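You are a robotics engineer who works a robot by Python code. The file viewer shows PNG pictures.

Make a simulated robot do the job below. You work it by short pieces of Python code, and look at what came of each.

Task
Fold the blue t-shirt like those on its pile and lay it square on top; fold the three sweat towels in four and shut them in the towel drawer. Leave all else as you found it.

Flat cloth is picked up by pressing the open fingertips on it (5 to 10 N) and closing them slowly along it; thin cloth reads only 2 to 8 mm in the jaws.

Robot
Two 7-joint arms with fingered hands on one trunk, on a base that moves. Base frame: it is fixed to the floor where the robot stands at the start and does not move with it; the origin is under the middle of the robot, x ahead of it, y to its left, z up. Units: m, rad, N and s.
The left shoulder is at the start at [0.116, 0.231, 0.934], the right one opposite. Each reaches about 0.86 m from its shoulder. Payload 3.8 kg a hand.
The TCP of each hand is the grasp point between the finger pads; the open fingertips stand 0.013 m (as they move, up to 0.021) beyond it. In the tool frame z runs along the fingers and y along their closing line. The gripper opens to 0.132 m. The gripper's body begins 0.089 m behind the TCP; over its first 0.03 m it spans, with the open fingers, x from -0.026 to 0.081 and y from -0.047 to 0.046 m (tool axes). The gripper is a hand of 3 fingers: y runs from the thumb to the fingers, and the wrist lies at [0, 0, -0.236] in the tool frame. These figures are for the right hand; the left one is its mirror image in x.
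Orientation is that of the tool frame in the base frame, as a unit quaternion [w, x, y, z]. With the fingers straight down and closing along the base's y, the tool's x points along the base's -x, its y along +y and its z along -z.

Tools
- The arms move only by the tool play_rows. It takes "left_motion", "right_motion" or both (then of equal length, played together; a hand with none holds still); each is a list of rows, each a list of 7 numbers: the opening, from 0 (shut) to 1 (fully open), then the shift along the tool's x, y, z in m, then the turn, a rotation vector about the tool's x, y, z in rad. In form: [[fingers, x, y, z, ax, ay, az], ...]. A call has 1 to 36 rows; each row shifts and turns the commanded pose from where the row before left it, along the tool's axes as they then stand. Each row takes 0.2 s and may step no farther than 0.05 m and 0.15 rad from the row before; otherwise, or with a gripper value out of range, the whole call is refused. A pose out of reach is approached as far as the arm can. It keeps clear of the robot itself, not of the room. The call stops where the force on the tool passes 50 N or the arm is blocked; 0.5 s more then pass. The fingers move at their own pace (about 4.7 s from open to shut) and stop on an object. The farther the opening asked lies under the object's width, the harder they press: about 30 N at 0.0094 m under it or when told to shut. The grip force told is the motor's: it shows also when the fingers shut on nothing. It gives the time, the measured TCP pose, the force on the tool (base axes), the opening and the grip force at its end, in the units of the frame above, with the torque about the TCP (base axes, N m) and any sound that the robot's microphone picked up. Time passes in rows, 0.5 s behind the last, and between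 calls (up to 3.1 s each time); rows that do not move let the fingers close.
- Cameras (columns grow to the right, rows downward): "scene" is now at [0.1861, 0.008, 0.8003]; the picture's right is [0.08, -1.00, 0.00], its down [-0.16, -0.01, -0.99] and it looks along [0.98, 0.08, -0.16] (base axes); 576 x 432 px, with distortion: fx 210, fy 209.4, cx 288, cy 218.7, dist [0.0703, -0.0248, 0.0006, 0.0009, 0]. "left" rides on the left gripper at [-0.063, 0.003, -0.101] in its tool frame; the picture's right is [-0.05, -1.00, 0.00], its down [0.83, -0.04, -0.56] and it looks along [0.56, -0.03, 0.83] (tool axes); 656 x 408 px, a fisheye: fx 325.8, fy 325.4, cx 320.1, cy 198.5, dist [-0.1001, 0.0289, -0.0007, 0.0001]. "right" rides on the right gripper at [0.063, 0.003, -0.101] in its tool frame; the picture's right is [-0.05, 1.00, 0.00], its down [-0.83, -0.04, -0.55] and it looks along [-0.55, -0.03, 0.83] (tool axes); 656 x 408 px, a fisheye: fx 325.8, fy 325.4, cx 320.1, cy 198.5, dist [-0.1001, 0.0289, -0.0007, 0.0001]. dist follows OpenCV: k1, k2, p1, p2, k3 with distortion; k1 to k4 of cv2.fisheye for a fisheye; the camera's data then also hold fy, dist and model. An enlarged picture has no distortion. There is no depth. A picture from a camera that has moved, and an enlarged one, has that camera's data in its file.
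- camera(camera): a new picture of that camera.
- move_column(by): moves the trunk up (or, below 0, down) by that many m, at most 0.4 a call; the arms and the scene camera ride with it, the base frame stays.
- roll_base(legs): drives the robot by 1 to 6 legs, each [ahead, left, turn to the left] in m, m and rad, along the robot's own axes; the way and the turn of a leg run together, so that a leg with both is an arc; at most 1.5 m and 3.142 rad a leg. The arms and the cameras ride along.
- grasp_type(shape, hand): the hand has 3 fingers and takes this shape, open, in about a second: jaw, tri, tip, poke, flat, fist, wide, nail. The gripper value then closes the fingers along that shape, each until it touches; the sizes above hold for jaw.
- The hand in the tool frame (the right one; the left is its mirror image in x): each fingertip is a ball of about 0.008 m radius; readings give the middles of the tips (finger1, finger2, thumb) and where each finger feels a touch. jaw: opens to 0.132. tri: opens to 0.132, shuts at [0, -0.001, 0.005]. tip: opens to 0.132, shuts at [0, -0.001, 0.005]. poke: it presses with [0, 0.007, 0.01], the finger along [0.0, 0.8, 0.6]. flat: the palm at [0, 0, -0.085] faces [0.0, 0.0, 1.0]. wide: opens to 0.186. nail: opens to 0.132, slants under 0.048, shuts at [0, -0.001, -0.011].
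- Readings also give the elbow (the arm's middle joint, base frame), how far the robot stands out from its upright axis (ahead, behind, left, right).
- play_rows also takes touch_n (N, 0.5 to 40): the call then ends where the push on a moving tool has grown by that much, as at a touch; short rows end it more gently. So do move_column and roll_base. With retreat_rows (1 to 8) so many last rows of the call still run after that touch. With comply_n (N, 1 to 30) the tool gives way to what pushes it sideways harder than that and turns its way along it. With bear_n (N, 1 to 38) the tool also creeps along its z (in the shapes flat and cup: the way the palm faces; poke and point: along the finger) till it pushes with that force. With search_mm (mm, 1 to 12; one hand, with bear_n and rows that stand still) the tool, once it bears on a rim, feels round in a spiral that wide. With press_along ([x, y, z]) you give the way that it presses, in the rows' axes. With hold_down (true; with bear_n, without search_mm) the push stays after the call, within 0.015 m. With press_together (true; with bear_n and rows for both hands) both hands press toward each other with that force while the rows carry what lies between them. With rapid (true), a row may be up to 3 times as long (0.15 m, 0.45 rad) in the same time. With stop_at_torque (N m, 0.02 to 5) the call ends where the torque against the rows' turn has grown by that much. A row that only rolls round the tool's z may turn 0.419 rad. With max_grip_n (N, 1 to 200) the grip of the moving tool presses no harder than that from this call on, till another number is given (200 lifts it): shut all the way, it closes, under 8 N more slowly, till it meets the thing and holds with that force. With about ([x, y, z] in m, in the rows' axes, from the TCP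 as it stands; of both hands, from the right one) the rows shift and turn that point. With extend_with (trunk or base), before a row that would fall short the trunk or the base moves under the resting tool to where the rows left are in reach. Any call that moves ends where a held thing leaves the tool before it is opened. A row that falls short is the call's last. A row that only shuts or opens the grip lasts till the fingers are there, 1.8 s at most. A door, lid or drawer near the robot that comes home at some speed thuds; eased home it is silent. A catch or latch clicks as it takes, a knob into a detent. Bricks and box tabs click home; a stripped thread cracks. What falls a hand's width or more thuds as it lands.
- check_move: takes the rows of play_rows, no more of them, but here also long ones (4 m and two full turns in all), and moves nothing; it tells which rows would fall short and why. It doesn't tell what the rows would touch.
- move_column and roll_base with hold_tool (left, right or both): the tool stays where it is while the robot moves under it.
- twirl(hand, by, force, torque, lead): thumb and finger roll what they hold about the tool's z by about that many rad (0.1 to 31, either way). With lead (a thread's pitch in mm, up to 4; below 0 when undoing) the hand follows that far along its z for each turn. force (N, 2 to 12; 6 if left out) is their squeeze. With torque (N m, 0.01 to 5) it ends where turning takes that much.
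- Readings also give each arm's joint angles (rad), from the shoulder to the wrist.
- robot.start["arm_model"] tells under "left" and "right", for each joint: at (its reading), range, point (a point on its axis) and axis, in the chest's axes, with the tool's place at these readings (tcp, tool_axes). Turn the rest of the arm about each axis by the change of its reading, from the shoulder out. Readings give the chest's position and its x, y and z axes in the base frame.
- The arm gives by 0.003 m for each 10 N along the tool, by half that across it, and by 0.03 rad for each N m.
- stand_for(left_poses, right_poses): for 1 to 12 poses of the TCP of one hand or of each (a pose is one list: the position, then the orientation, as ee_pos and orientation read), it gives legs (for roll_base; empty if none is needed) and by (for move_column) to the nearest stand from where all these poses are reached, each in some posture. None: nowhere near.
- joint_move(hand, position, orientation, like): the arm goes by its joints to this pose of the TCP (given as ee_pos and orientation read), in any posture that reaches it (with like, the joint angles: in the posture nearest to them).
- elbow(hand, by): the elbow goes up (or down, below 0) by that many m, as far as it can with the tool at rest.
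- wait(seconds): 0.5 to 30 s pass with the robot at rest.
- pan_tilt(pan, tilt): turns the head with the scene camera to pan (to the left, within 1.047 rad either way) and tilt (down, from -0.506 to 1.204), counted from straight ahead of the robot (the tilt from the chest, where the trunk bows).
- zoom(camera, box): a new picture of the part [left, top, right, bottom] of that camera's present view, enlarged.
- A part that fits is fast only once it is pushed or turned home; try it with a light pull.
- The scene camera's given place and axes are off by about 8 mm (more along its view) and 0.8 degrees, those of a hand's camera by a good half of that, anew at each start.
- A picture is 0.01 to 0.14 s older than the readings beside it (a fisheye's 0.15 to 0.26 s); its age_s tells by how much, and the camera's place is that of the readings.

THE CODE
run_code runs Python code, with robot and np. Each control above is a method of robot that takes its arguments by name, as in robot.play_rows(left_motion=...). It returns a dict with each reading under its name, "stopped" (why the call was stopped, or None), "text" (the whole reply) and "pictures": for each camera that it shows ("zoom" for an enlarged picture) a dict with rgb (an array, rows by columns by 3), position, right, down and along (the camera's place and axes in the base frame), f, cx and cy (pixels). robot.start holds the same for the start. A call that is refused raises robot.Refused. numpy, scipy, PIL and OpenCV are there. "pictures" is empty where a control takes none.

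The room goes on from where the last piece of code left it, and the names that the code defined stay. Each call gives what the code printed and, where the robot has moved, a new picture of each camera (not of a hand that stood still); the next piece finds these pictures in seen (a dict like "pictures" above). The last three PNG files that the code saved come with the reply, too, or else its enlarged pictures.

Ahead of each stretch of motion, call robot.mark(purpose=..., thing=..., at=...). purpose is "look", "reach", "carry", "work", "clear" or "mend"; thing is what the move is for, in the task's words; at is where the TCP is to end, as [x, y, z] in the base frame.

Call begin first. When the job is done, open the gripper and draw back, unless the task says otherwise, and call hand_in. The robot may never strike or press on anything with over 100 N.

Request:
begin()

```text
The code runs in /workdir/runs/start0.
t: 0.0
left_ee_pos: [0.4508, 0.4106, 0.8847]
left_orientation: [0.002, -0.001, 1.0, -0.005]
left_wrist_force: [0.0, 0.0, 0.0]
left_moment: [0.0, 0.0, 0.0]
left_grip_width: 0.1318
left_grasp_force: 0.0
left_shape: jaw
left_fingertips: [[-0.0126, 0.0736, 0.0047], [0.0121, 0.0742, 0.0045], [0.0004, -0.0753, 0.0038]]
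left_joint angles: [2.735, 1.885, -1.656, 1.838, -1.218, 1.881, -1.023]
left_elbow: [0.1969, 0.5329, 1.0191]
right_ee_pos: [0.4379, 0.0193, 0.8356]
right_orientation: [0.0, 0.001, 1.0, -0.003]
right_wrist_force: [0.0, 0.0, 0.0]
right_moment: [0.0, 0.0, 0.0]
right_grip_width: 0.1318
right_grasp_force: 0.1
right_shape: jaw
right_fingertips: [[0.0123, 0.0737, 0.0047], [-0.012, 0.0741, 0.0047], [-0.0001, -0.0748, 0.0042]]
right_joint angles: [2.463, 0.763, -1.253, 1.799, 1.908, -1.691, 0.045]
right_elbow: [0.4241, -0.2751, 1.0281]
trunk travel left (down, up): [-0.214, 0.267]
robot x, y, heading: [-0.0013, 0.0001, 0.002]
stands out: [0.54, 0.3, 0.6, 0.33]
chest position: [0.0714, 0.0, 0.921]
chest axes: [[0.795, 0.0, -0.6066], [0.0, 1.0, 0.0], [0.6066, 0.0, 0.795]]
head pan, tilt: [0.079, 0.162]
at 0 s; pictures: scene, right, left
```

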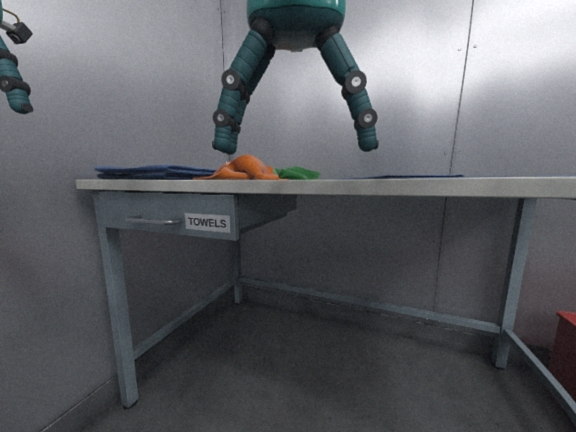

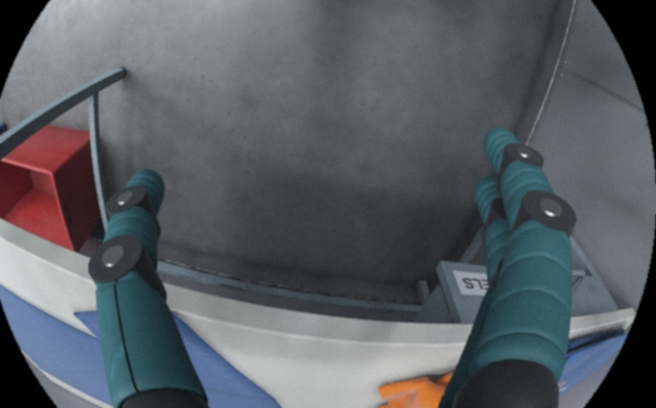

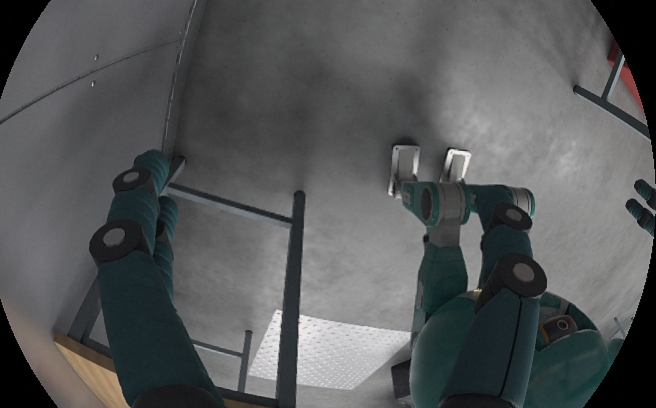

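```python
s=robot.start
for k,v in s.items():
    if k not in('pictures','text'): print(k,v)
for c,p in s['pictures'].items():
    print(c,{k:(v if k!='rgb' else v.shape) for k,v in p.items()})
r=robot.zoom(camera='scene',box=[60,110,340,280])
print(r['text'])
```

```text
stopped None
t 0.0
left_ee_pos [0.4508, 0.4106, 0.8847]
left_orientation [0.002, -0.001, 1.0, -0.005]
left_wrist_force [0.0, 0.0, 0.0]
left_moment [0.0, 0.0, 0.0]
left_grip_width 0.1318
left_grasp_force 0.0
left_shape jaw
left_fingertips [[-0.0126, 0.0736, 0.0047], [0.0121, 0.0742, 0.0045], [0.0004, -0.0753, 0.0038]]
left_joint angles [2.735, 1.885, -1.656, 1.838, -1.218, 1.881, -1.023]
left_elbow [0.1969, 0.5329, 1.0191]
right_ee_pos [0.4379, 0.0193, 0.8356]
right_orientation [0.0, 0.001, 1.0, -0.003]
right_wrist_force [0.0, 0.0, 0.0]
right_moment [0.0, 0.0, 0.0]
right_grip_width 0.1318
right_grasp_force 0.1
right_shape jaw
right_fingertips [[0.0123, 0.0737, 0.0047], [-0.012, 0.0741, 0.0047], [-0.0001, -0.0748, 0.0042]]
right_joint angles [2.463, 0.763, -1.253, 1.799, 1.908, -1.691, 0.045]
right_elbow [0.4241, -0.2751, 1.0281]
trunk travel left (down, up) [-0.214, 0.267]
robot x, y, heading [-0.0013, 0.0001, 0.002]
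stands out [0.54, 0.3, 0.6, 0.33]
chest position [0.0714, 0.0, 0.921]
chest axes [[0.795, 0.0, -0.6066], [0.0, 1.0, 0.0], [0.6066, 0.0, 0.795]]
head pan, tilt [0.079, 0.162]
arm_model {'left': {'at': [2.73493, 1.88496, -1.65614, 1.83801, -1.21876, 1.88164, -1.02346], 'range': [[-1.15192, 2.96706], [-0.40143, 2.56563], [-2.56563, 2.56563], [0.03491, 2.51327], [-2.86234, 2.86234], [-2.00713, 2.00713], [-3.00197, 3.00197]], 'point': [[0.02, 0.1739, 0.0], [0.0281, 0.2313, 0.0374], [0.0275, 0.3241, 0.0648], [0.0402, 0.5333, 0.1537], [0.0873, 0.5119, 0.2389], [0.1798, 0.4125, 0.389], [0.2133, 0.412, 0.3453]], 'axis': [[0.0, -0.9553, -0.2955], [-0.9184, -0.1169, 0.3779], [0.0056, -0.9591, -0.283], [0.8814, 0.1384, -0.4516], [-0.457, 0.4914, -0.7414], [0.4159, 0.8549, 0.3102], [-0.6088, 0.0083, 0.7933]], 'slides': [False, False, False, False, False, False, False], 'tcp': [0.3237, 0.4105, 0.2015], 'tool_axes': [[-0.7933, -0.0018, -0.6088], [0.0036, 1.0, -0.0077], [0.6088, -0.0083, -0.7933]]}, 'right': {'at': [2.46179, 0.76219, -1.25332, 1.79961, 1.90677, -1.69175, 0.04608], 'range': [[-1.15192, 2.96706], [-0.40143, 2.56563], [-2.56563, 2.56563], [0.03491, 2.51327], [-2.86234, 2.86234], [-2.00713, 2.00713], [-3.00197, 3.00197]], 'point': [[0.02, -0.1739, 0.0], [0.0328, -0.2322, 0.0346], [0.0872, -0.2535, 0.1117], [0.2149, -0.2746, 0.299], [0.2213, -0.1799, 0.3297], [0.2001, 0.0209, 0.3426], [0.2335, 0.0205, 0.2988]], 'axis': [[0.0, -0.9553, 0.2955], [0.7777, -0.1858, -0.6005], [0.5627, -0.2203, 0.7968], [-0.8264, -0.1225, 0.5497], [-0.1047, 0.9925, 0.0637], [0.7949, 0.045, 0.6051], [0.606, -0.0066, -0.7955]], 'slides': [False, False, False, False, False, False, False], 'tcp': [0.3434, 0.0193, 0.1545], 'tool_axes': [[-0.7955, 0.0011, -0.606], [0.0049, 1.0, -0.0046], [0.606, -0.0066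, -0.7955]]}}
scene {'position': array([0.1861, 0.008 , 0.8003]), 'right': array([ 0.0779, -0.997 ,  0.    ]), 'down': array([-0.1604, -0.0125, -0.987 ]), 'along': array([ 0.984 ,  0.0769, -0.1609]), 'f': 210.0, 'cx': 288.0, 'cy': 218.7, 'fy': 209.4, 'dist': array([ 0.0703, -0.0248,  0.0006,  0.0009,  0.    ]), 'model': 'radial', 'age_s': 0.05, 'rgb': (432, 576, 3)}
right {'position': array([0.3749, 0.0241, 0.9358]), 'right': array([ 0.0527,  0.9986, -0.0073]), 'down': array([ 0.8315, -0.0399,  0.554 ]), 'along': array([ 0.5529, -0.0352, -0.8325]), 'f': 325.8, 'cx': 320.1, 'cy': 198.5, 'fy': 325.4, 'dist': array([-1.001e-01,  2.890e-02, -7.000e-04,  1.000e-04]), 'model': 'fisheye', 'age_s': 0.203, 'rgb': (408, 656, 3)}
left {'position': array([0.5136, 0.4147, 0.9864]), 'right': array([ 0.054 , -0.9985,  0.0084]), 'down': array([-0.8314, -0.0403,  0.5542]), 'along': array([-0.553 , -0.0369, -0.8324]), 'f': 325.8, 'cx': 320.1, 'cy': 198.5, 'fy': 325.4, 'dist': array([-1.001e-01,  2.890e-02, -7.000e-04,  1.000e-04]), 'model': 'fisheye', 'age_s': 0.238, 'rgb': (408, 656, 3)}
2.13 times; it has an f, cx and cy of its own
at 0 s; pictures: 002_zoom.png
```

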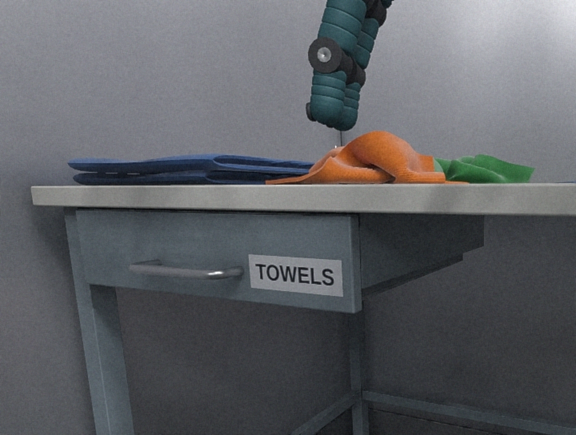

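```python
robot.mark(purpose='look',thing='table with t-shirt and towels',at=[0.44,0.02,1.10])
r=robot.move_column(by=0.267)
print(r['text'])
r=robot.pan_tilt(pan=0.0,tilt=0.55)
print(r['text'])
```

```text
t: 3.9
left_ee_pos: [0.4525, 0.4107, 1.1502]
left_orientation: [-0.002, -0.002, 1.0, -0.005]
left_wrist_force: [0.2, 0.4, 0.3]
left_moment: [-0.07, 0.03, -0.01]
left_grip_width: 0.1318
left_grasp_force: 0.2
left_shape: jaw
left_fingertips: [[-0.0126, 0.0736, 0.0047], [0.0121, 0.0742, 0.0045], [0.0004, -0.0753, 0.0038]]
left_joint angles: [1.585, 1.457, -1.009, 1.473, -1.354, 1.918, -1.127]
left_elbow: [0.189, 0.5041, 1.2801]
right_ee_pos: [0.4394, 0.0198, 1.101]
right_orientation: [-0.003, 0.001, 1.0, -0.004]
right_wrist_force: [-0.3, -0.5, -0.9]
right_moment: [0.07, -0.06, 0.0]
right_grip_width: 0.1318
right_grasp_force: 0.0
right_shape: jaw
right_fingertips: [[0.0123, 0.0737, 0.0047], [-0.012, 0.0741, 0.0047], [-0.0001, -0.0748, 0.0042]]
right_joint angles: [1.77, 0.492, -1.007, 1.429, 1.662, -1.874, -0.234]
right_elbow: [0.3448, -0.248, 1.249]
trunk travel left (down, up): [-0.481, 0.0]
robot x, y, heading: [-0.0011, 0.0001, 0.002]
stands out: [0.54, 0.28, 0.57, 0.32]
chest position: [-0.0166, 0.0004, 1.1831]
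chest axes: [[0.9923, -0.0001, -0.1238], [0.0001, 1.0, -0.0001], [0.1238, 0.0, 0.9923]]
head pan, tilt: [0.079, 0.162]
t: 5.1
left_ee_pos: [0.4512, 0.4105, 1.1508]
left_orientation: [-0.001, -0.002, 1.0, -0.004]
left_wrist_force: [0.2, 0.2, -0.2]
left_moment: [-0.04, 0.04, 0.0]
left_grip_width: 0.1318
left_grasp_force: 0.1
left_shape: jaw
left_fingertips: [[-0.0126, 0.0736, 0.0047], [0.0121, 0.0742, 0.0045], [0.0004, -0.0753, 0.0038]]
left_joint angles: [1.585, 1.461, -1.007, 1.477, -1.354, 1.916, -1.126]
left_elbow: [0.1879, 0.5038, 1.28]
right_ee_pos: [0.4379, 0.0197, 1.1015]
right_orientation: [-0.003, 0.001, 1.0, -0.004]
right_wrist_force: [0.1, -0.1, -0.2]
right_moment: [0.02, 0.02, 0.0]
right_grip_width: 0.1318
right_grasp_force: 0.0
right_shape: jaw
right_fingertips: [[0.0123, 0.0737, 0.0047], [-0.012, 0.0741, 0.0047], [-0.0001, -0.0748, 0.0042]]
right_joint angles: [1.772, 0.494, -1.009, 1.435, 1.662, -1.874, -0.23]
right_elbow: [0.3448, -0.248, 1.249]
trunk travel left (down, up): [-0.481, 0.0]
robot x, y, heading: [-0.0013, 0.0001, 0.002]
stands out: [0.54, 0.28, 0.57, 0.32]
chest position: [-0.0174, -0.0, 1.1832]
chest axes: [[0.9924, 0.0, -0.1234], [0.0, 1.0, 0.0], [0.1234, 0.0, 0.9924]]
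head pan, tilt: [0.0, 0.55]
at 5 s; pictures: scene, right, left
```

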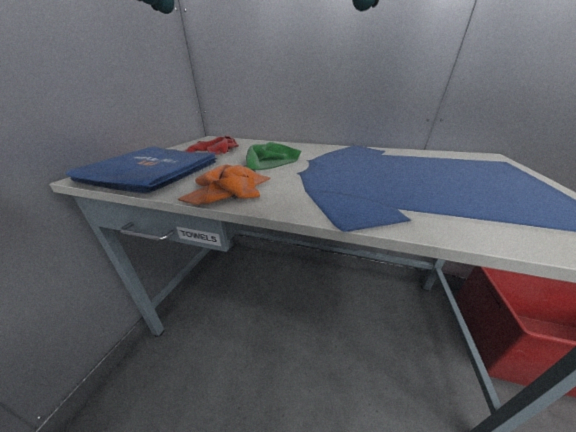

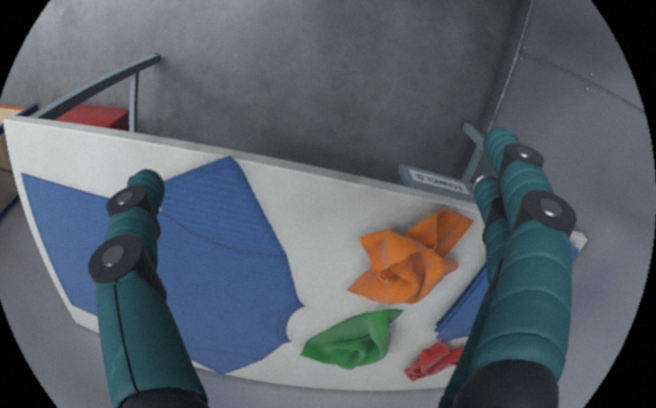

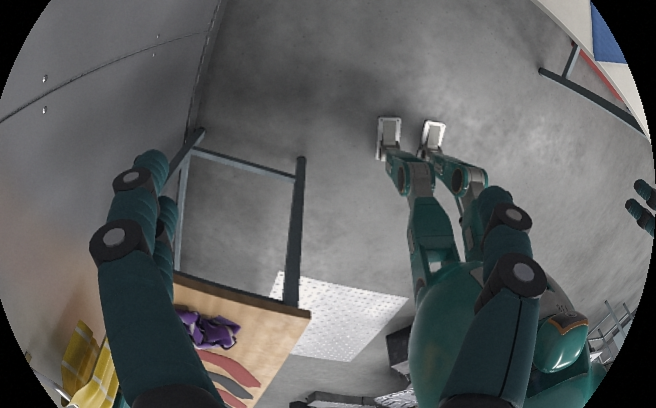

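```python
for c,p in seen.items():
    print(c,{k:(v if k!='rgb' else v.shape) for k,v in p.items()})
S0=seen
z1=robot.zoom(camera='scene',box=[40,110,240,260])
z2=robot.zoom(camera='scene',box=[170,100,330,220])
z3=robot.zoom(camera='scene',box=[280,80,576,302])
```

```text
scene {'position': array([0.2068, 0.    , 1.0598]), 'right': array([ 2.e-04, -1.e+00,  0.e+00]), 'down': array([-5.232e-01, -1.000e-04, -8.522e-01]), 'along': array([ 8.522e-01,  2.000e-04, -5.232e-01]), 'f': 210.0, 'cx': 288.0, 'cy': 218.7, 'fy': 209.4, 'dist': array([ 0.0703, -0.0248,  0.0006,  0.0009,  0.    ]), 'model': 'radial', 'age_s': 0.055, 'rgb': (432, 576, 3)}
right {'position': array([0.3754, 0.0246, 1.2022]), 'right': array([ 0.0534,  0.9985, -0.0088]), 'down': array([ 0.8339, -0.0398,  0.5505]), 'along': array([ 0.5494, -0.0367, -0.8348]), 'f': 325.8, 'cx': 320.1, 'cy': 198.5, 'fy': 325.4, 'dist': array([-1.001e-01,  2.890e-02, -7.000e-04,  1.000e-04]), 'model': 'fisheye', 'age_s': 0.209, 'rgb': (408, 656, 3)}
left {'position': array([0.5143, 0.4149, 1.2522]), 'right': array([ 0.0551, -0.9985,  0.0097]), 'down': array([-0.8293, -0.0403,  0.5575]), 'along': array([-0.5561, -0.0388, -0.8302]), 'f': 325.8, 'cx': 320.1, 'cy': 198.5, 'fy': 325.4, 'dist': array([-1.001e-01,  2.890e-02, -7.000e-04,  1.000e-04]), 'model': 'fisheye', 'age_s': 0.243, 'rgb': (408, 656, 3)}
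at 5 s; pictures: 006_zoom.png, 007_zoom.png, 008_zoom.png
```

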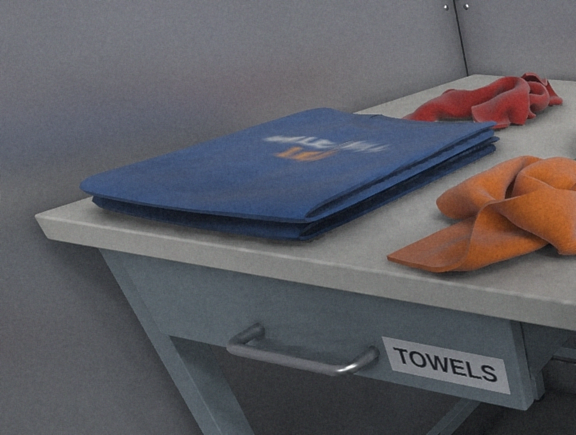

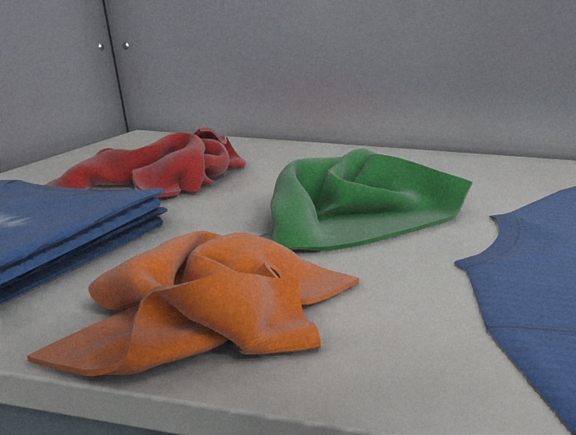

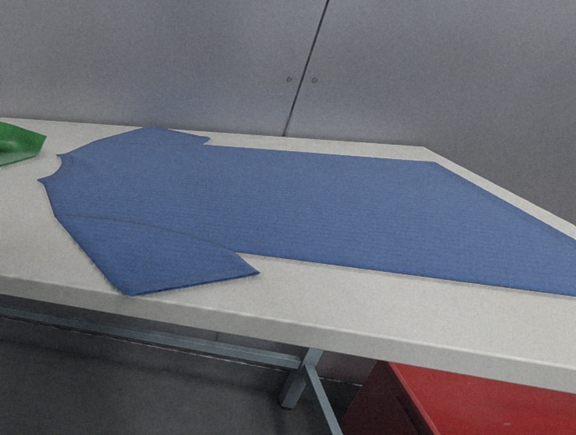

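```python
import cv2, numpy as np
from PIL import Image, ImageDraw
from scipy.spatial.transform import Rotation as Rot
np.set_printoptions(precision=4,suppress=True,linewidth=150)
def Kof(p): return np.array([[p['f'],0,p['cx']],[0,p.get('fy',p['f']),p['cy']],[0,0,1.]])
def Rc(p): return np.array([p['right'],p['down'],p['along']]).T
def rays(p,uv):
    uv=np.array(uv,float).reshape(-1,1,2)
    m=p.get('model')
    if m=='fisheye': n=cv2.fisheye.undistortPoints(uv,Kof(p),np.array(p['dist'],float).reshape(4,1))
    elif m=='radial': n=cv2.undistortPointsIter(uv,Kof(p),np.array(p['dist'],float),None,None,(3,50,1e-9))
    else: n=cv2.undistortPoints(uv,Kof(p),None)
    n=n.reshape(-1,2); d=np.c_[n,np.ones(len(n))]@Rc(p).T
    return d/np.linalg.norm(d,axis=1,keepdims=True)
def onz(p,uv,z):
    d=rays(p,uv); o=np.array(p['position']); t=(z-o[2])/d[:,2]
    return o+d*t[:,None]
def proj(p,P):
    P=np.array(P,float).reshape(-1,3); q=(P-np.array(p['position']))@Rc(p)
    m=p.get('model'); fx=p['f']; fy=p.get('fy',fx)
    if m=='fisheye':
        rr=np.hypot(q[:,0],q[:,1]); th=np.arctan2(rr,q[:,2]); k=p['dist']
        td=th*(1+k[0]*th**2+k[1]*th**4+k[2]*th**6+k[3]*th**8); sc=td/np.maximum(rr,1e-9)
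        uv=np.c_[fx*q[:,0]*sc+p['cx'],fy*q[:,1]*sc+p['cy']]; uv[th>1.35]=-1e4; return uv
    z=np.maximum(q[:,2],1e-6); x=q[:,0]/z; y=q[:,1]/z; bad=q[:,2]<1e-3
    if m=='radial':
        k1,k2,p1,p2,k3=p['dist']; r2=x*x+y*y; bad|=r2>3.3; rad=1+k1*r2+k2*r2**2+k3*r2**3
        x,y=x*rad+2*p1*x*y+p2*(r2+2*x*x), y*rad+p1*(r2+2*y*y)+2*p2*x*y
    uv=np.c_[fx*x+p['cx'],fy*y+p['cy']]; uv[bad]=-1e4; return uv
def tri(obs):
    A=np.zeros((3,3));b=np.zeros(3)
    for p,uv in obs:
        d=rays(p,uv)[0]; M=np.eye(3)-np.outer(d,d); A+=M; b+=M@np.array(p['position'])
    X=np.linalg.solve(A,b)
    return X,[np.round(proj(p,X)[0]-uv,1) for p,uv in obs]
A=robot.start['pictures']
print('table front-left corner',tri([(A['scene'],(75.5,180)),(S0['scene'],(50.5,184)),(S0['right'],(587,237))]))
print('sleeve near',tri([(S0['scene'],(344,231)),(S0['right'],(231,156))]))
print('collar near',tri([(S0['scene'],(297,173)),(S0['right'],(303,305))]))
print('orange corner',tri([(S0['scene'],(178,199)),(S0['right'],(473,221))]))
print('green corner',tri([(S0['scene'],(301,151)),(S0['right'],(302,355))]))
def big(p,name,s=2):
    Image.fromarray(p['rgb']).resize((p['rgb'].shape[1]*s,p['rgb'].shape[0]*s),Image.BICUBIC).save(name)
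big(S0['right'],'r.png');big(S0['scene'],'s.png')
```

```text
table front-left corner (array([0.7723, 0.6497, 0.8125]), [array([ 4.3, -1.1]), array([4.3, 4.3]), array([ 5.2, -0.1])])
sleeve near (array([ 0.5538, -0.1106,  0.8176]), [array([-0.7,  0.1]), array([-0.9,  0.1])])
collar near (array([ 0.8463, -0.0316,  0.8369]), [array([ 1.1, -0.2]), array([ 1.9, -0.3])])
orange corner (array([0.6731, 0.2577, 0.8297]), [array([4., 0.]), array([ 4.6, -1.3])])
green corner (array([ 0.9908, -0.0483,  0.8683]), [array([ 0.4, -0.1]), array([ 0.6, -0.1])])
at 5 s; pictures: r.png, s.png
```

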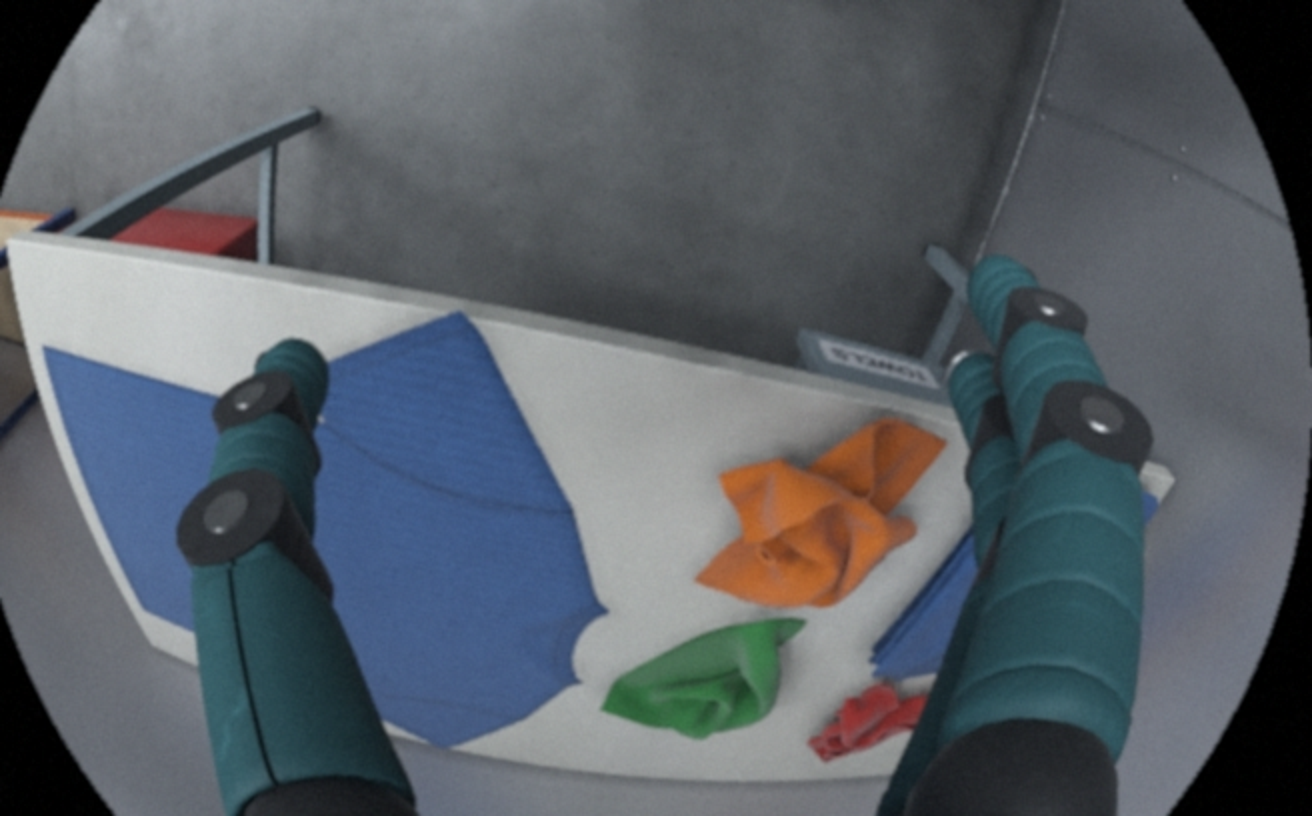

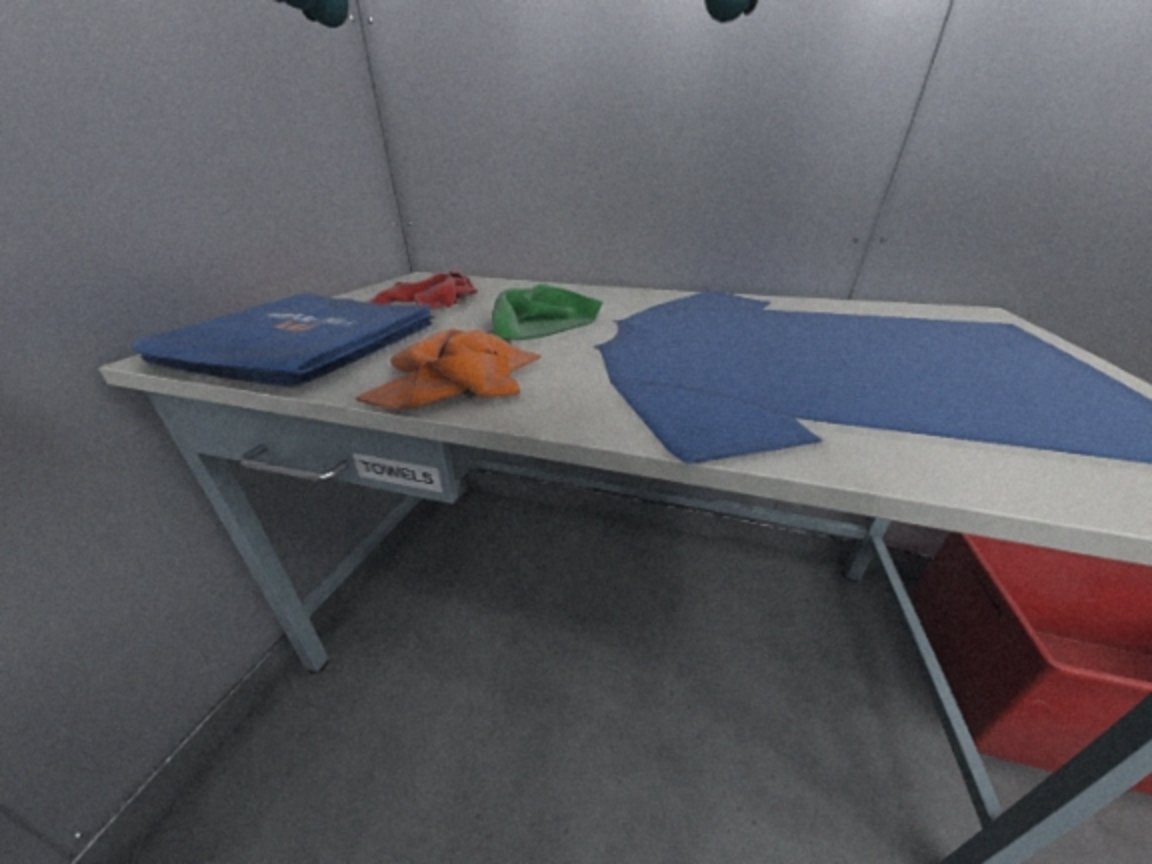

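```python
def ortho(p,z,xr,yr,res=0.002,grid=0.1,fr=None,name=None,pts=None):
    # picture: up=+x, left=+y, in frame fr=(origin xy, angle)
    xs=np.arange(xr[1],xr[0],-res); ys=np.arange(yr[1],yr[0],-res)
    X,Y=np.meshgrid(xs,ys,indexing='ij')
    P=np.c_[X.ravel(),Y.ravel(),np.full(X.size,z)]
    if fr is not None:
        c,s=np.cos(fr[1]),np.sin(fr[1]); P[:,:2]=P[:,:2]@np.array([[c,s],[-s,c]])+fr[0]
    uv=proj(p,P).astype(np.float32).reshape(X.shape+(2,))
    im=cv2.remap(np.ascontiguousarray(p['rgb']),uv[...,0],uv[...,1],cv2.INTER_CUBIC)
    raw=im.copy()
    if grid:
        ov=im.copy()
        for g in np.arange(np.ceil(xr[0]/grid-1e-6)*grid,xr[1],grid):
            v=int(round((xr[1]-g)/res)); cv2.line(ov,(0,v),(im.shape[1],v),(255,255,0),1)
        for g in np.arange(np.ceil(yr[0]/grid-1e-6)*grid,yr[1],grid):
            u=int(round((yr[1]-g)/res)); cv2.line(ov,(u,0),(u,im.shape[0]),(255,255,0),1)
        im=cv2.addWeighted(ov,0.3,im,0.7,0)
        for g in np.arange(np.ceil(xr[0]/grid-1e-6)*grid,xr[1],grid):
            v=int(round((xr[1]-g)/res)); cv2.putText(im,'%.2f'%g,(1,v-2),0,0.4,(255,255,0),1)
        for g in np.arange(np.ceil(yr[0]/grid-1e-6)*grid,yr[1],grid):
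            u=int(round((yr[1]-g)/res)); cv2.putText(im,'%.2f'%g,(u+2,11),0,0.4,(255,255,0),1)
    if pts is not None:
        for q in pts: cv2.circle(im,(int(round((yr[1]-q[1])/res)),int(round((xr[1]-q[0])/res))),4,(255,0,255),1)
    if name: Image.fromarray(im).save(name)
    return raw
ortho(S0['scene'],0.812,(0.2,1.7),(-1.1,0.9),name='o1.png')
ortho(S0['right'],0.812,(0.2,1.7),(-1.1,0.9),name='o2.png');
```

```text
at 5 s; pictures: o1.png, o2.png
```

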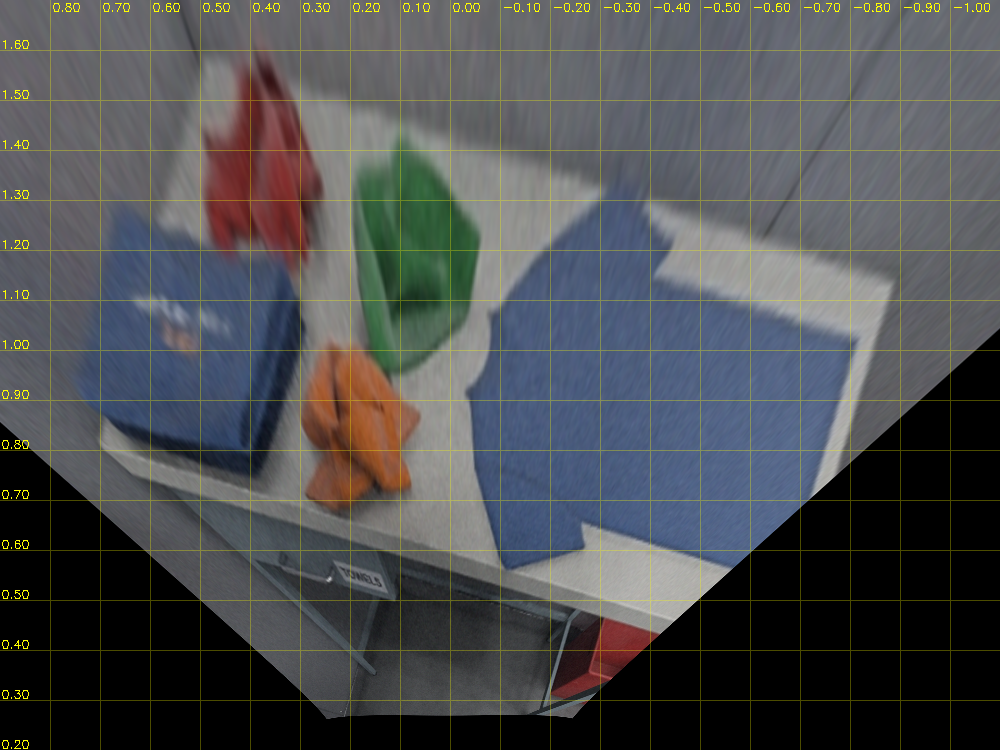

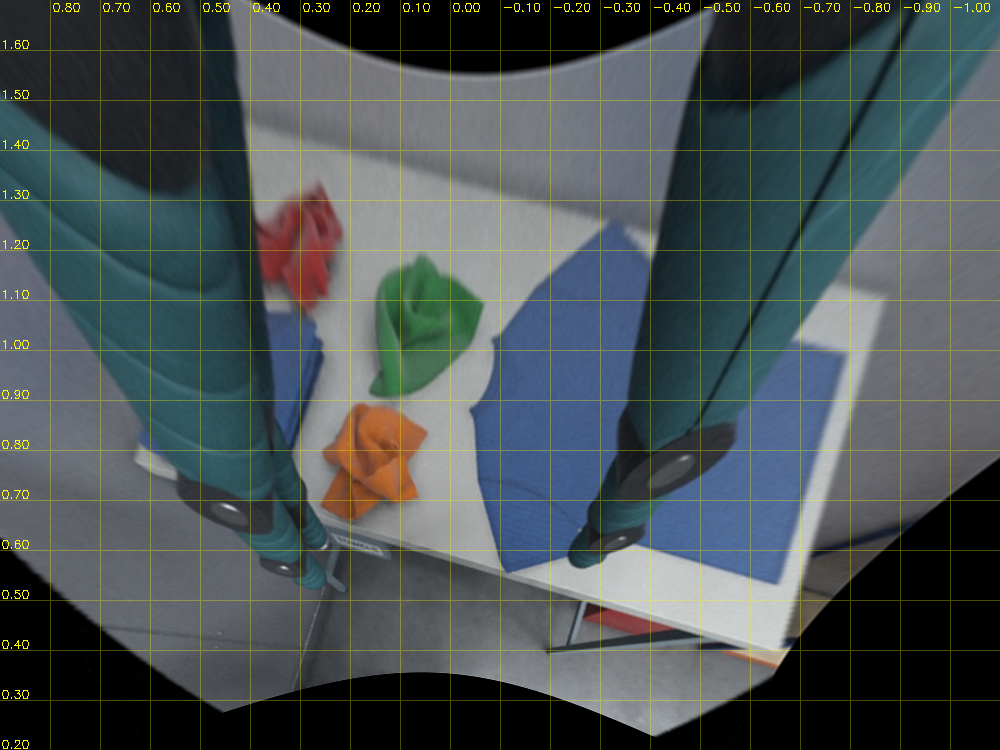

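```python
z1=robot.zoom(camera='left',box=[330,100,656,408])
z2=robot.zoom(camera='scene',box=[110,135,220,200])
z3=robot.zoom(camera='right',box=[0,60,200,260])
print({k:v for k,v in z1['pictures']['zoom'].items() if k!='rgb'})
```

```text
{'position': array([0.5143, 0.4149, 1.2522]), 'right': array([ 0.0551, -0.9985,  0.0097]), 'down': array([-0.8293, -0.0403,  0.5575]), 'along': array([-0.5561, -0.0388, -0.8302]), 'f': 152.9, 'cx': 327.8, 'cy': 327.8, 'age_s': 0.243}
at 5 s; pictures: 009_zoom.png, 010_zoom.png, 011_zoom.png
```

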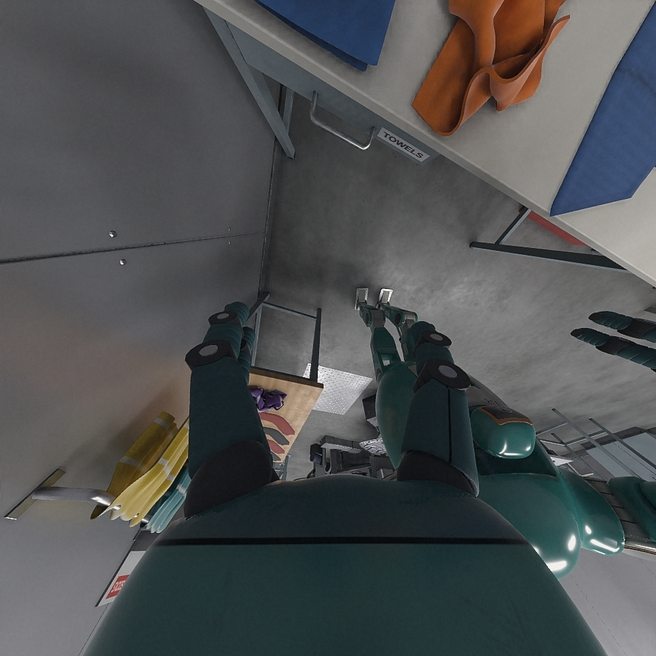

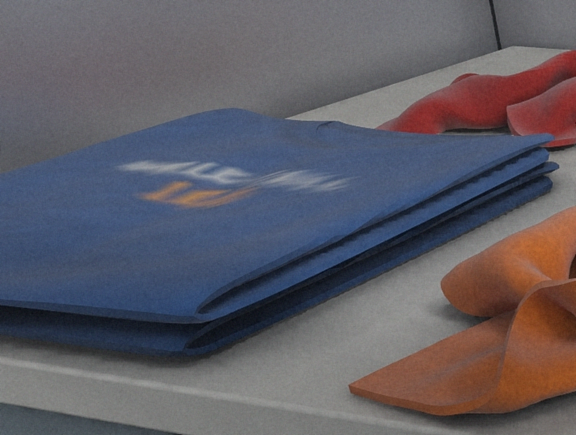

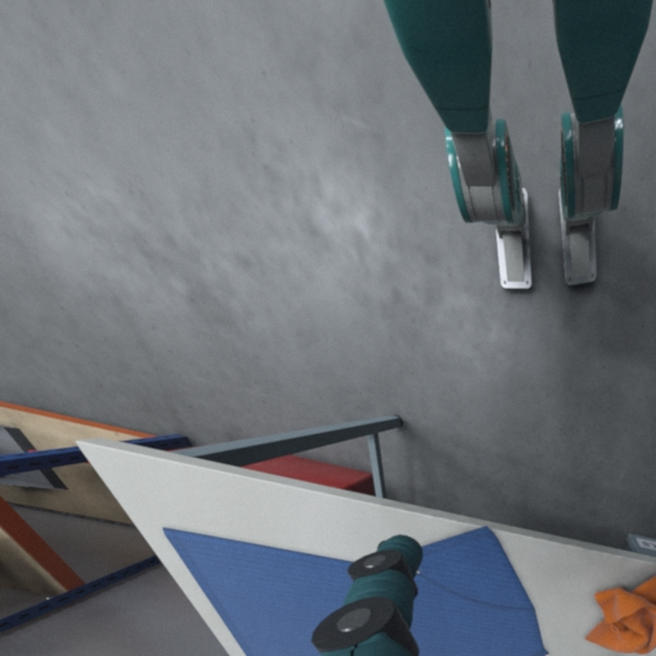

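```python
L1=z1['pictures']['zoom']; R1=z3['pictures']['zoom']
print('sleeve',tri([(L1,(552,214)),(R1,(489,527)),(S0['scene'],(344,231))]))
print('sleeve',tri([(L1,(552,214)),(R1,(489,527))]))
print('foot',tri([(L1,(471,244)),(R1,(401,420))]))
print('pile corner',tri([(L1,(365,70)),(S0['scene'],(149,192))]))
print('pile corner top',tri([(L1,(377,65)),(S0['scene'],(147,186))]))
print('handle l',tri([(L1,(313,118)),(S0['scene'],(120,231)),(A['scene'],(125,219))]))
print('handle r',tri([(L1,(364,148)),(S0['scene'],(163,239)),(A['scene'],(166,223))]))
for z in (0.81,0.82):
    e=np.r_[onz(L1,[(205,7),(400,130),(550,219),(655,284)],z),onz(R1,[(77,443),(300,490),(489,527)],z)]
    print(e)
    c=np.polyfit(e[:,1],e[:,0],1);print(c,np.arctan(c[0]),e[:,0]-np.polyval(c,e[:,1]))
# own body
print('toe',onz(R1,[(515,290),(580,286)],0.02))
Image.fromarray(L1['rgb']).resize((1312,1312),Image.BICUBIC).save('a.png')
```

```text
sleeve (array([ 0.5627, -0.1126,  0.8102]), [array([-1.5,  1.3]), array([-1.6,  2.2]), array([-1.2,  0.6])])
sleeve (array([ 0.5623, -0.1107,  0.8104]), [array([-2.3,  1.4]), array([-0.6,  2. ])])
foot (array([ 0.4522, -0.6624, -0.0265]), [array([-0.8,  0.8]), array([-0.1,  1.5])])
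pile corner (array([0.721 , 0.363 , 0.8258]), [array([ 0.3, -0.4]), array([-0.2,  0.1])])
pile corner top (array([0.7118, 0.3516, 0.849 ]), [array([-2. ,  3.2]), array([ 1.2, -0.8])])
handle l (array([0.7012, 0.4609, 0.7151]), [array([-3.6,  4.7]), array([2.2, 0.3]), array([ 2.9, -1.9])])
handle r (array([0.6694, 0.3359, 0.7102]), [array([-2. ,  1.5]), array([0.4, 0.4]), array([ 2. , -1.2])])
[[ 0.7653  0.6016  0.81  ]
 [ 0.6695  0.2839  0.81  ]
 [ 0.5559 -0.1179  0.81  ]
 [ 0.4228 -0.5725  0.81  ]
 [ 0.4021 -0.6605  0.81  ]
 [ 0.4829 -0.3862  0.81  ]
 [ 0.559  -0.1091  0.81  ]]
[0.2875 0.5905] 0.27993587562698213 [ 0.0018 -0.0027 -0.0007 -0.0032  0.0015  0.0034 -0.0001]
[[ 0.7596  0.5974  0.82  ]
 [ 0.6659  0.2869  0.82  ]
 [ 0.555  -0.1058  0.82  ]
 [ 0.4248 -0.5502  0.82  ]
 [ 0.4014 -0.643   0.82  ]
 [ 0.4801 -0.3757  0.82  ]
 [ 0.5543 -0.1057  0.82  ]]
[0.2882 0.5856] 0.28061990626921846 [ 0.0018 -0.0024 -0.0002 -0.0022  0.0011  0.0028 -0.0009]
toe [[ 0.1018 -0.1217  0.02  ]
 [ 0.1043  0.0869  0.02  ]]
at 5 s; pictures: a.png
```

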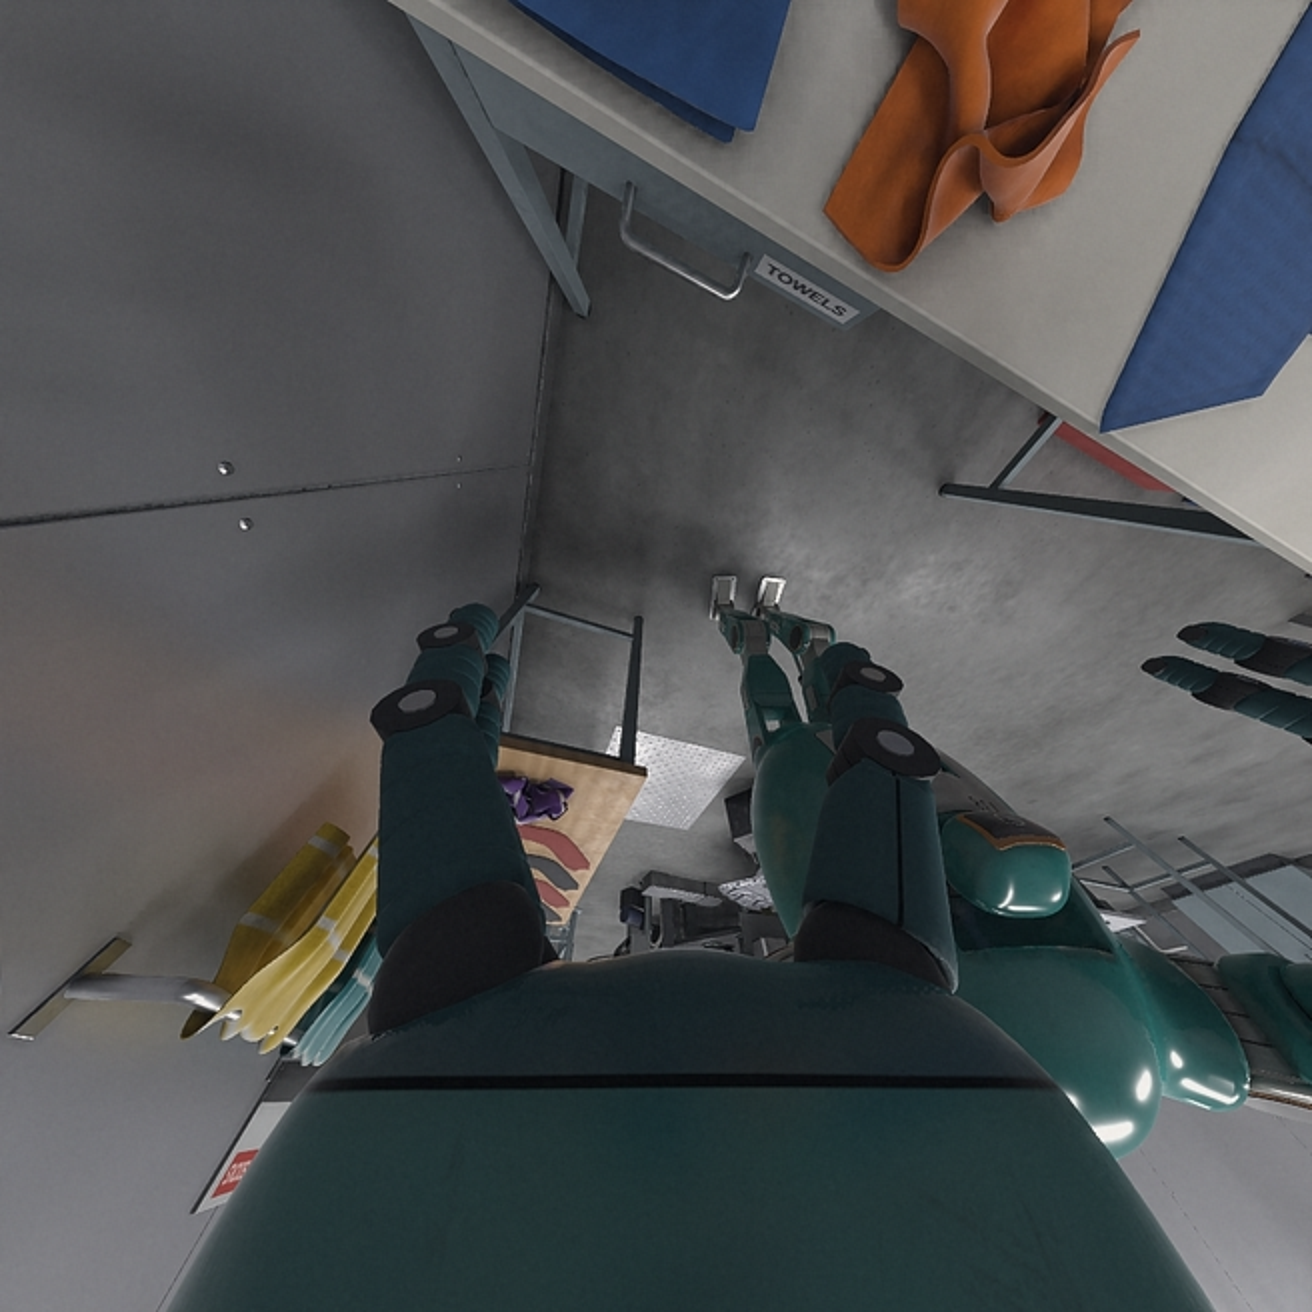

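```python
TH=-0.280; O=np.array([0.5905,0.0]); FR=(O,TH); ZT=0.812
RT=Rot.from_euler('z',TH)
def W(p):
    p=np.array(p,float); q=RT.apply(np.r_[p[:2],p[2] if len(p)>2 else ZT]); q[:2]+=O; return q
def T(P):
    P=np.array(P,float).copy(); P[...,:2]-=O; return RT.inv().apply(P)
ortho(S0['right'],ZT,(-0.2,0.9),(-0.85,0.85),res=0.0015,fr=FR,name='o2.png');
ortho(S0['scene'],ZT+0.012,(-0.2,0.9),(-0.85,0.85),res=0.0015,fr=FR,name='o1.png');
z4=robot.zoom(camera='right',box=[0,100,480,400]); R2=z4['pictures']['zoom']
ortho(R2,ZT,(-0.2,0.9),(-0.85,0.85),res=0.0015,fr=FR,name='o3.png');
print(T([0,0,0]))
```

```text
[-0.5675 -0.1632  0.    ]
at 5 s; pictures: o2.png, o1.png, o3.png
```

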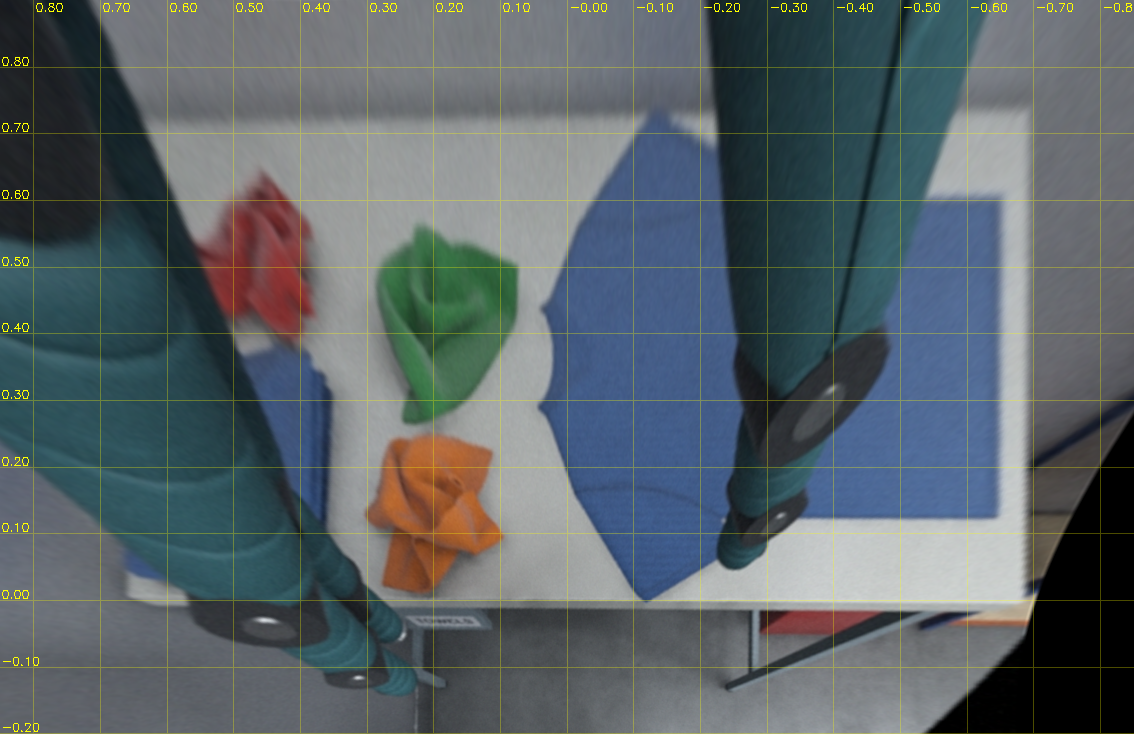

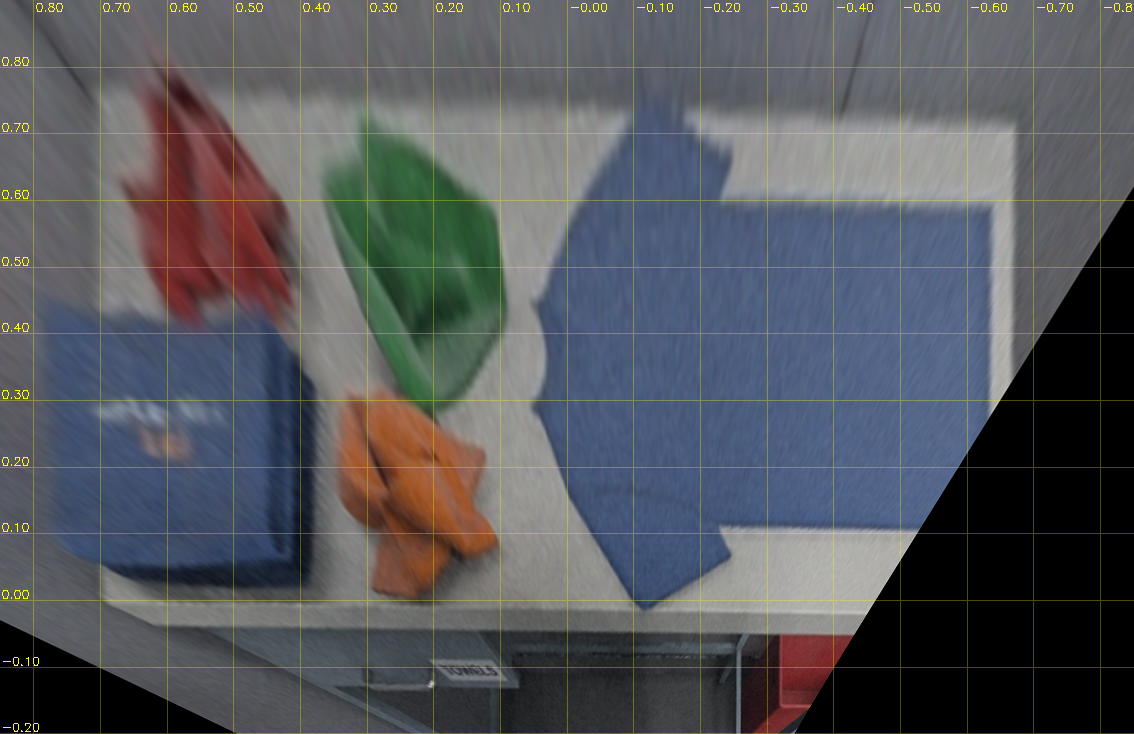

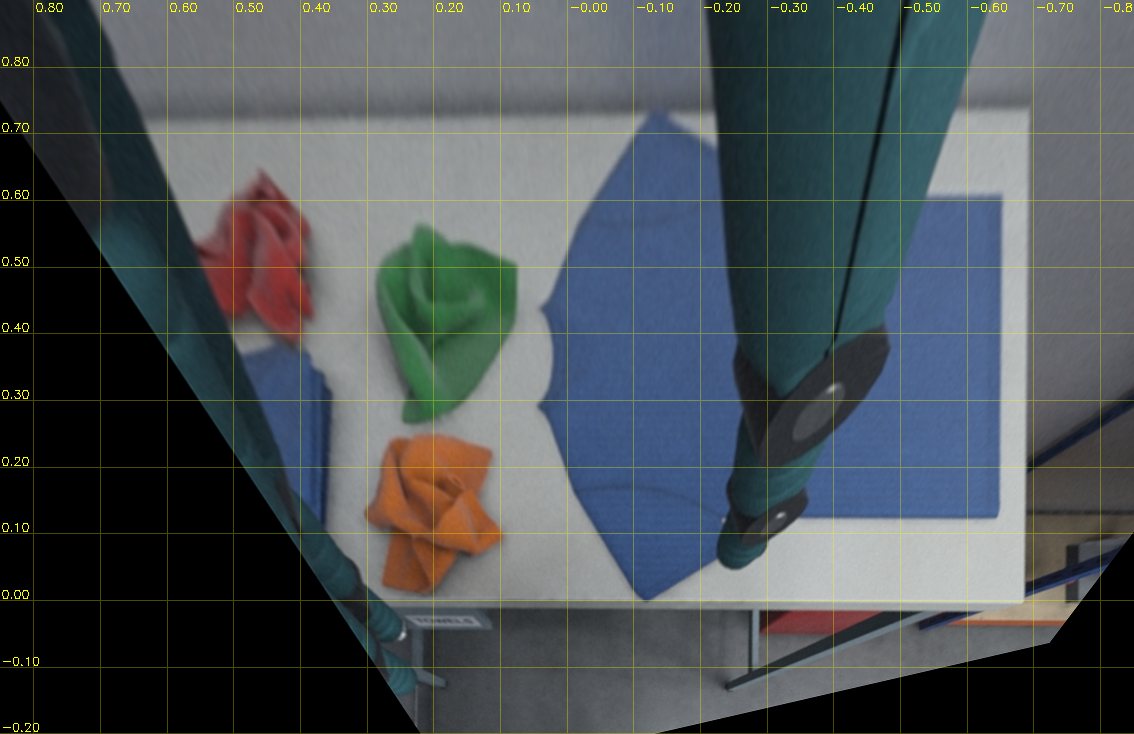

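```python
z5=robot.zoom(camera='left',box=[390,100,620,400]); L2=z5['pictures']['zoom']
z6=robot.zoom(camera='right',box=[0,120,60,200]); R3=z6['pictures']['zoom']
def planeview(p,y,xr,zr,res=0.0015,name='a.png'):
    zs=np.arange(zr[1],zr[0],-res); xs=np.arange(xr[0],xr[1],res)
    Z,X=np.meshgrid(zs,xs,indexing='ij'); P=np.c_[X.ravel(),np.full(X.size,y),Z.ravel()]
    uv=proj(p,P).astype(np.float32).reshape(X.shape+(2,))
    im=cv2.remap(np.ascontiguousarray(p['rgb']),uv[...,0],uv[...,1],cv2.INTER_CUBIC)
    im=np.clip(255*(im/255.)**0.6,0,255).astype(np.uint8)
    for g in np.arange(zr[0],zr[1],0.1):
        v=int((zr[1]-g)/res); cv2.line(im,(0,v),(im.shape[1],v),(255,255,0),1); cv2.putText(im,'%.1f'%g,(1,v-2),0,0.4,(255,255,0),1)
    for g in np.arange(xr[0],xr[1],0.1):
        u=int((g-xr[0])/res); cv2.line(im,(u,0),(u,im.shape[0]),(255,255,0),1); cv2.putText(im,'%.1f'%g,(u+2,11),0,0.4,(255,255,0),1)
    Image.fromarray(im).save(name)
planeview(L2,0.0,(-0.5,0.4),(0.0,1.3))
Image.fromarray(L2['rgb']).save('b.png');Image.fromarray(R3['rgb']).save('c.png')
print(L2['f'],R3['f'])
```

```text
244.1 847.3
at 5 s; pictures: a.png, b.png, c.png
```

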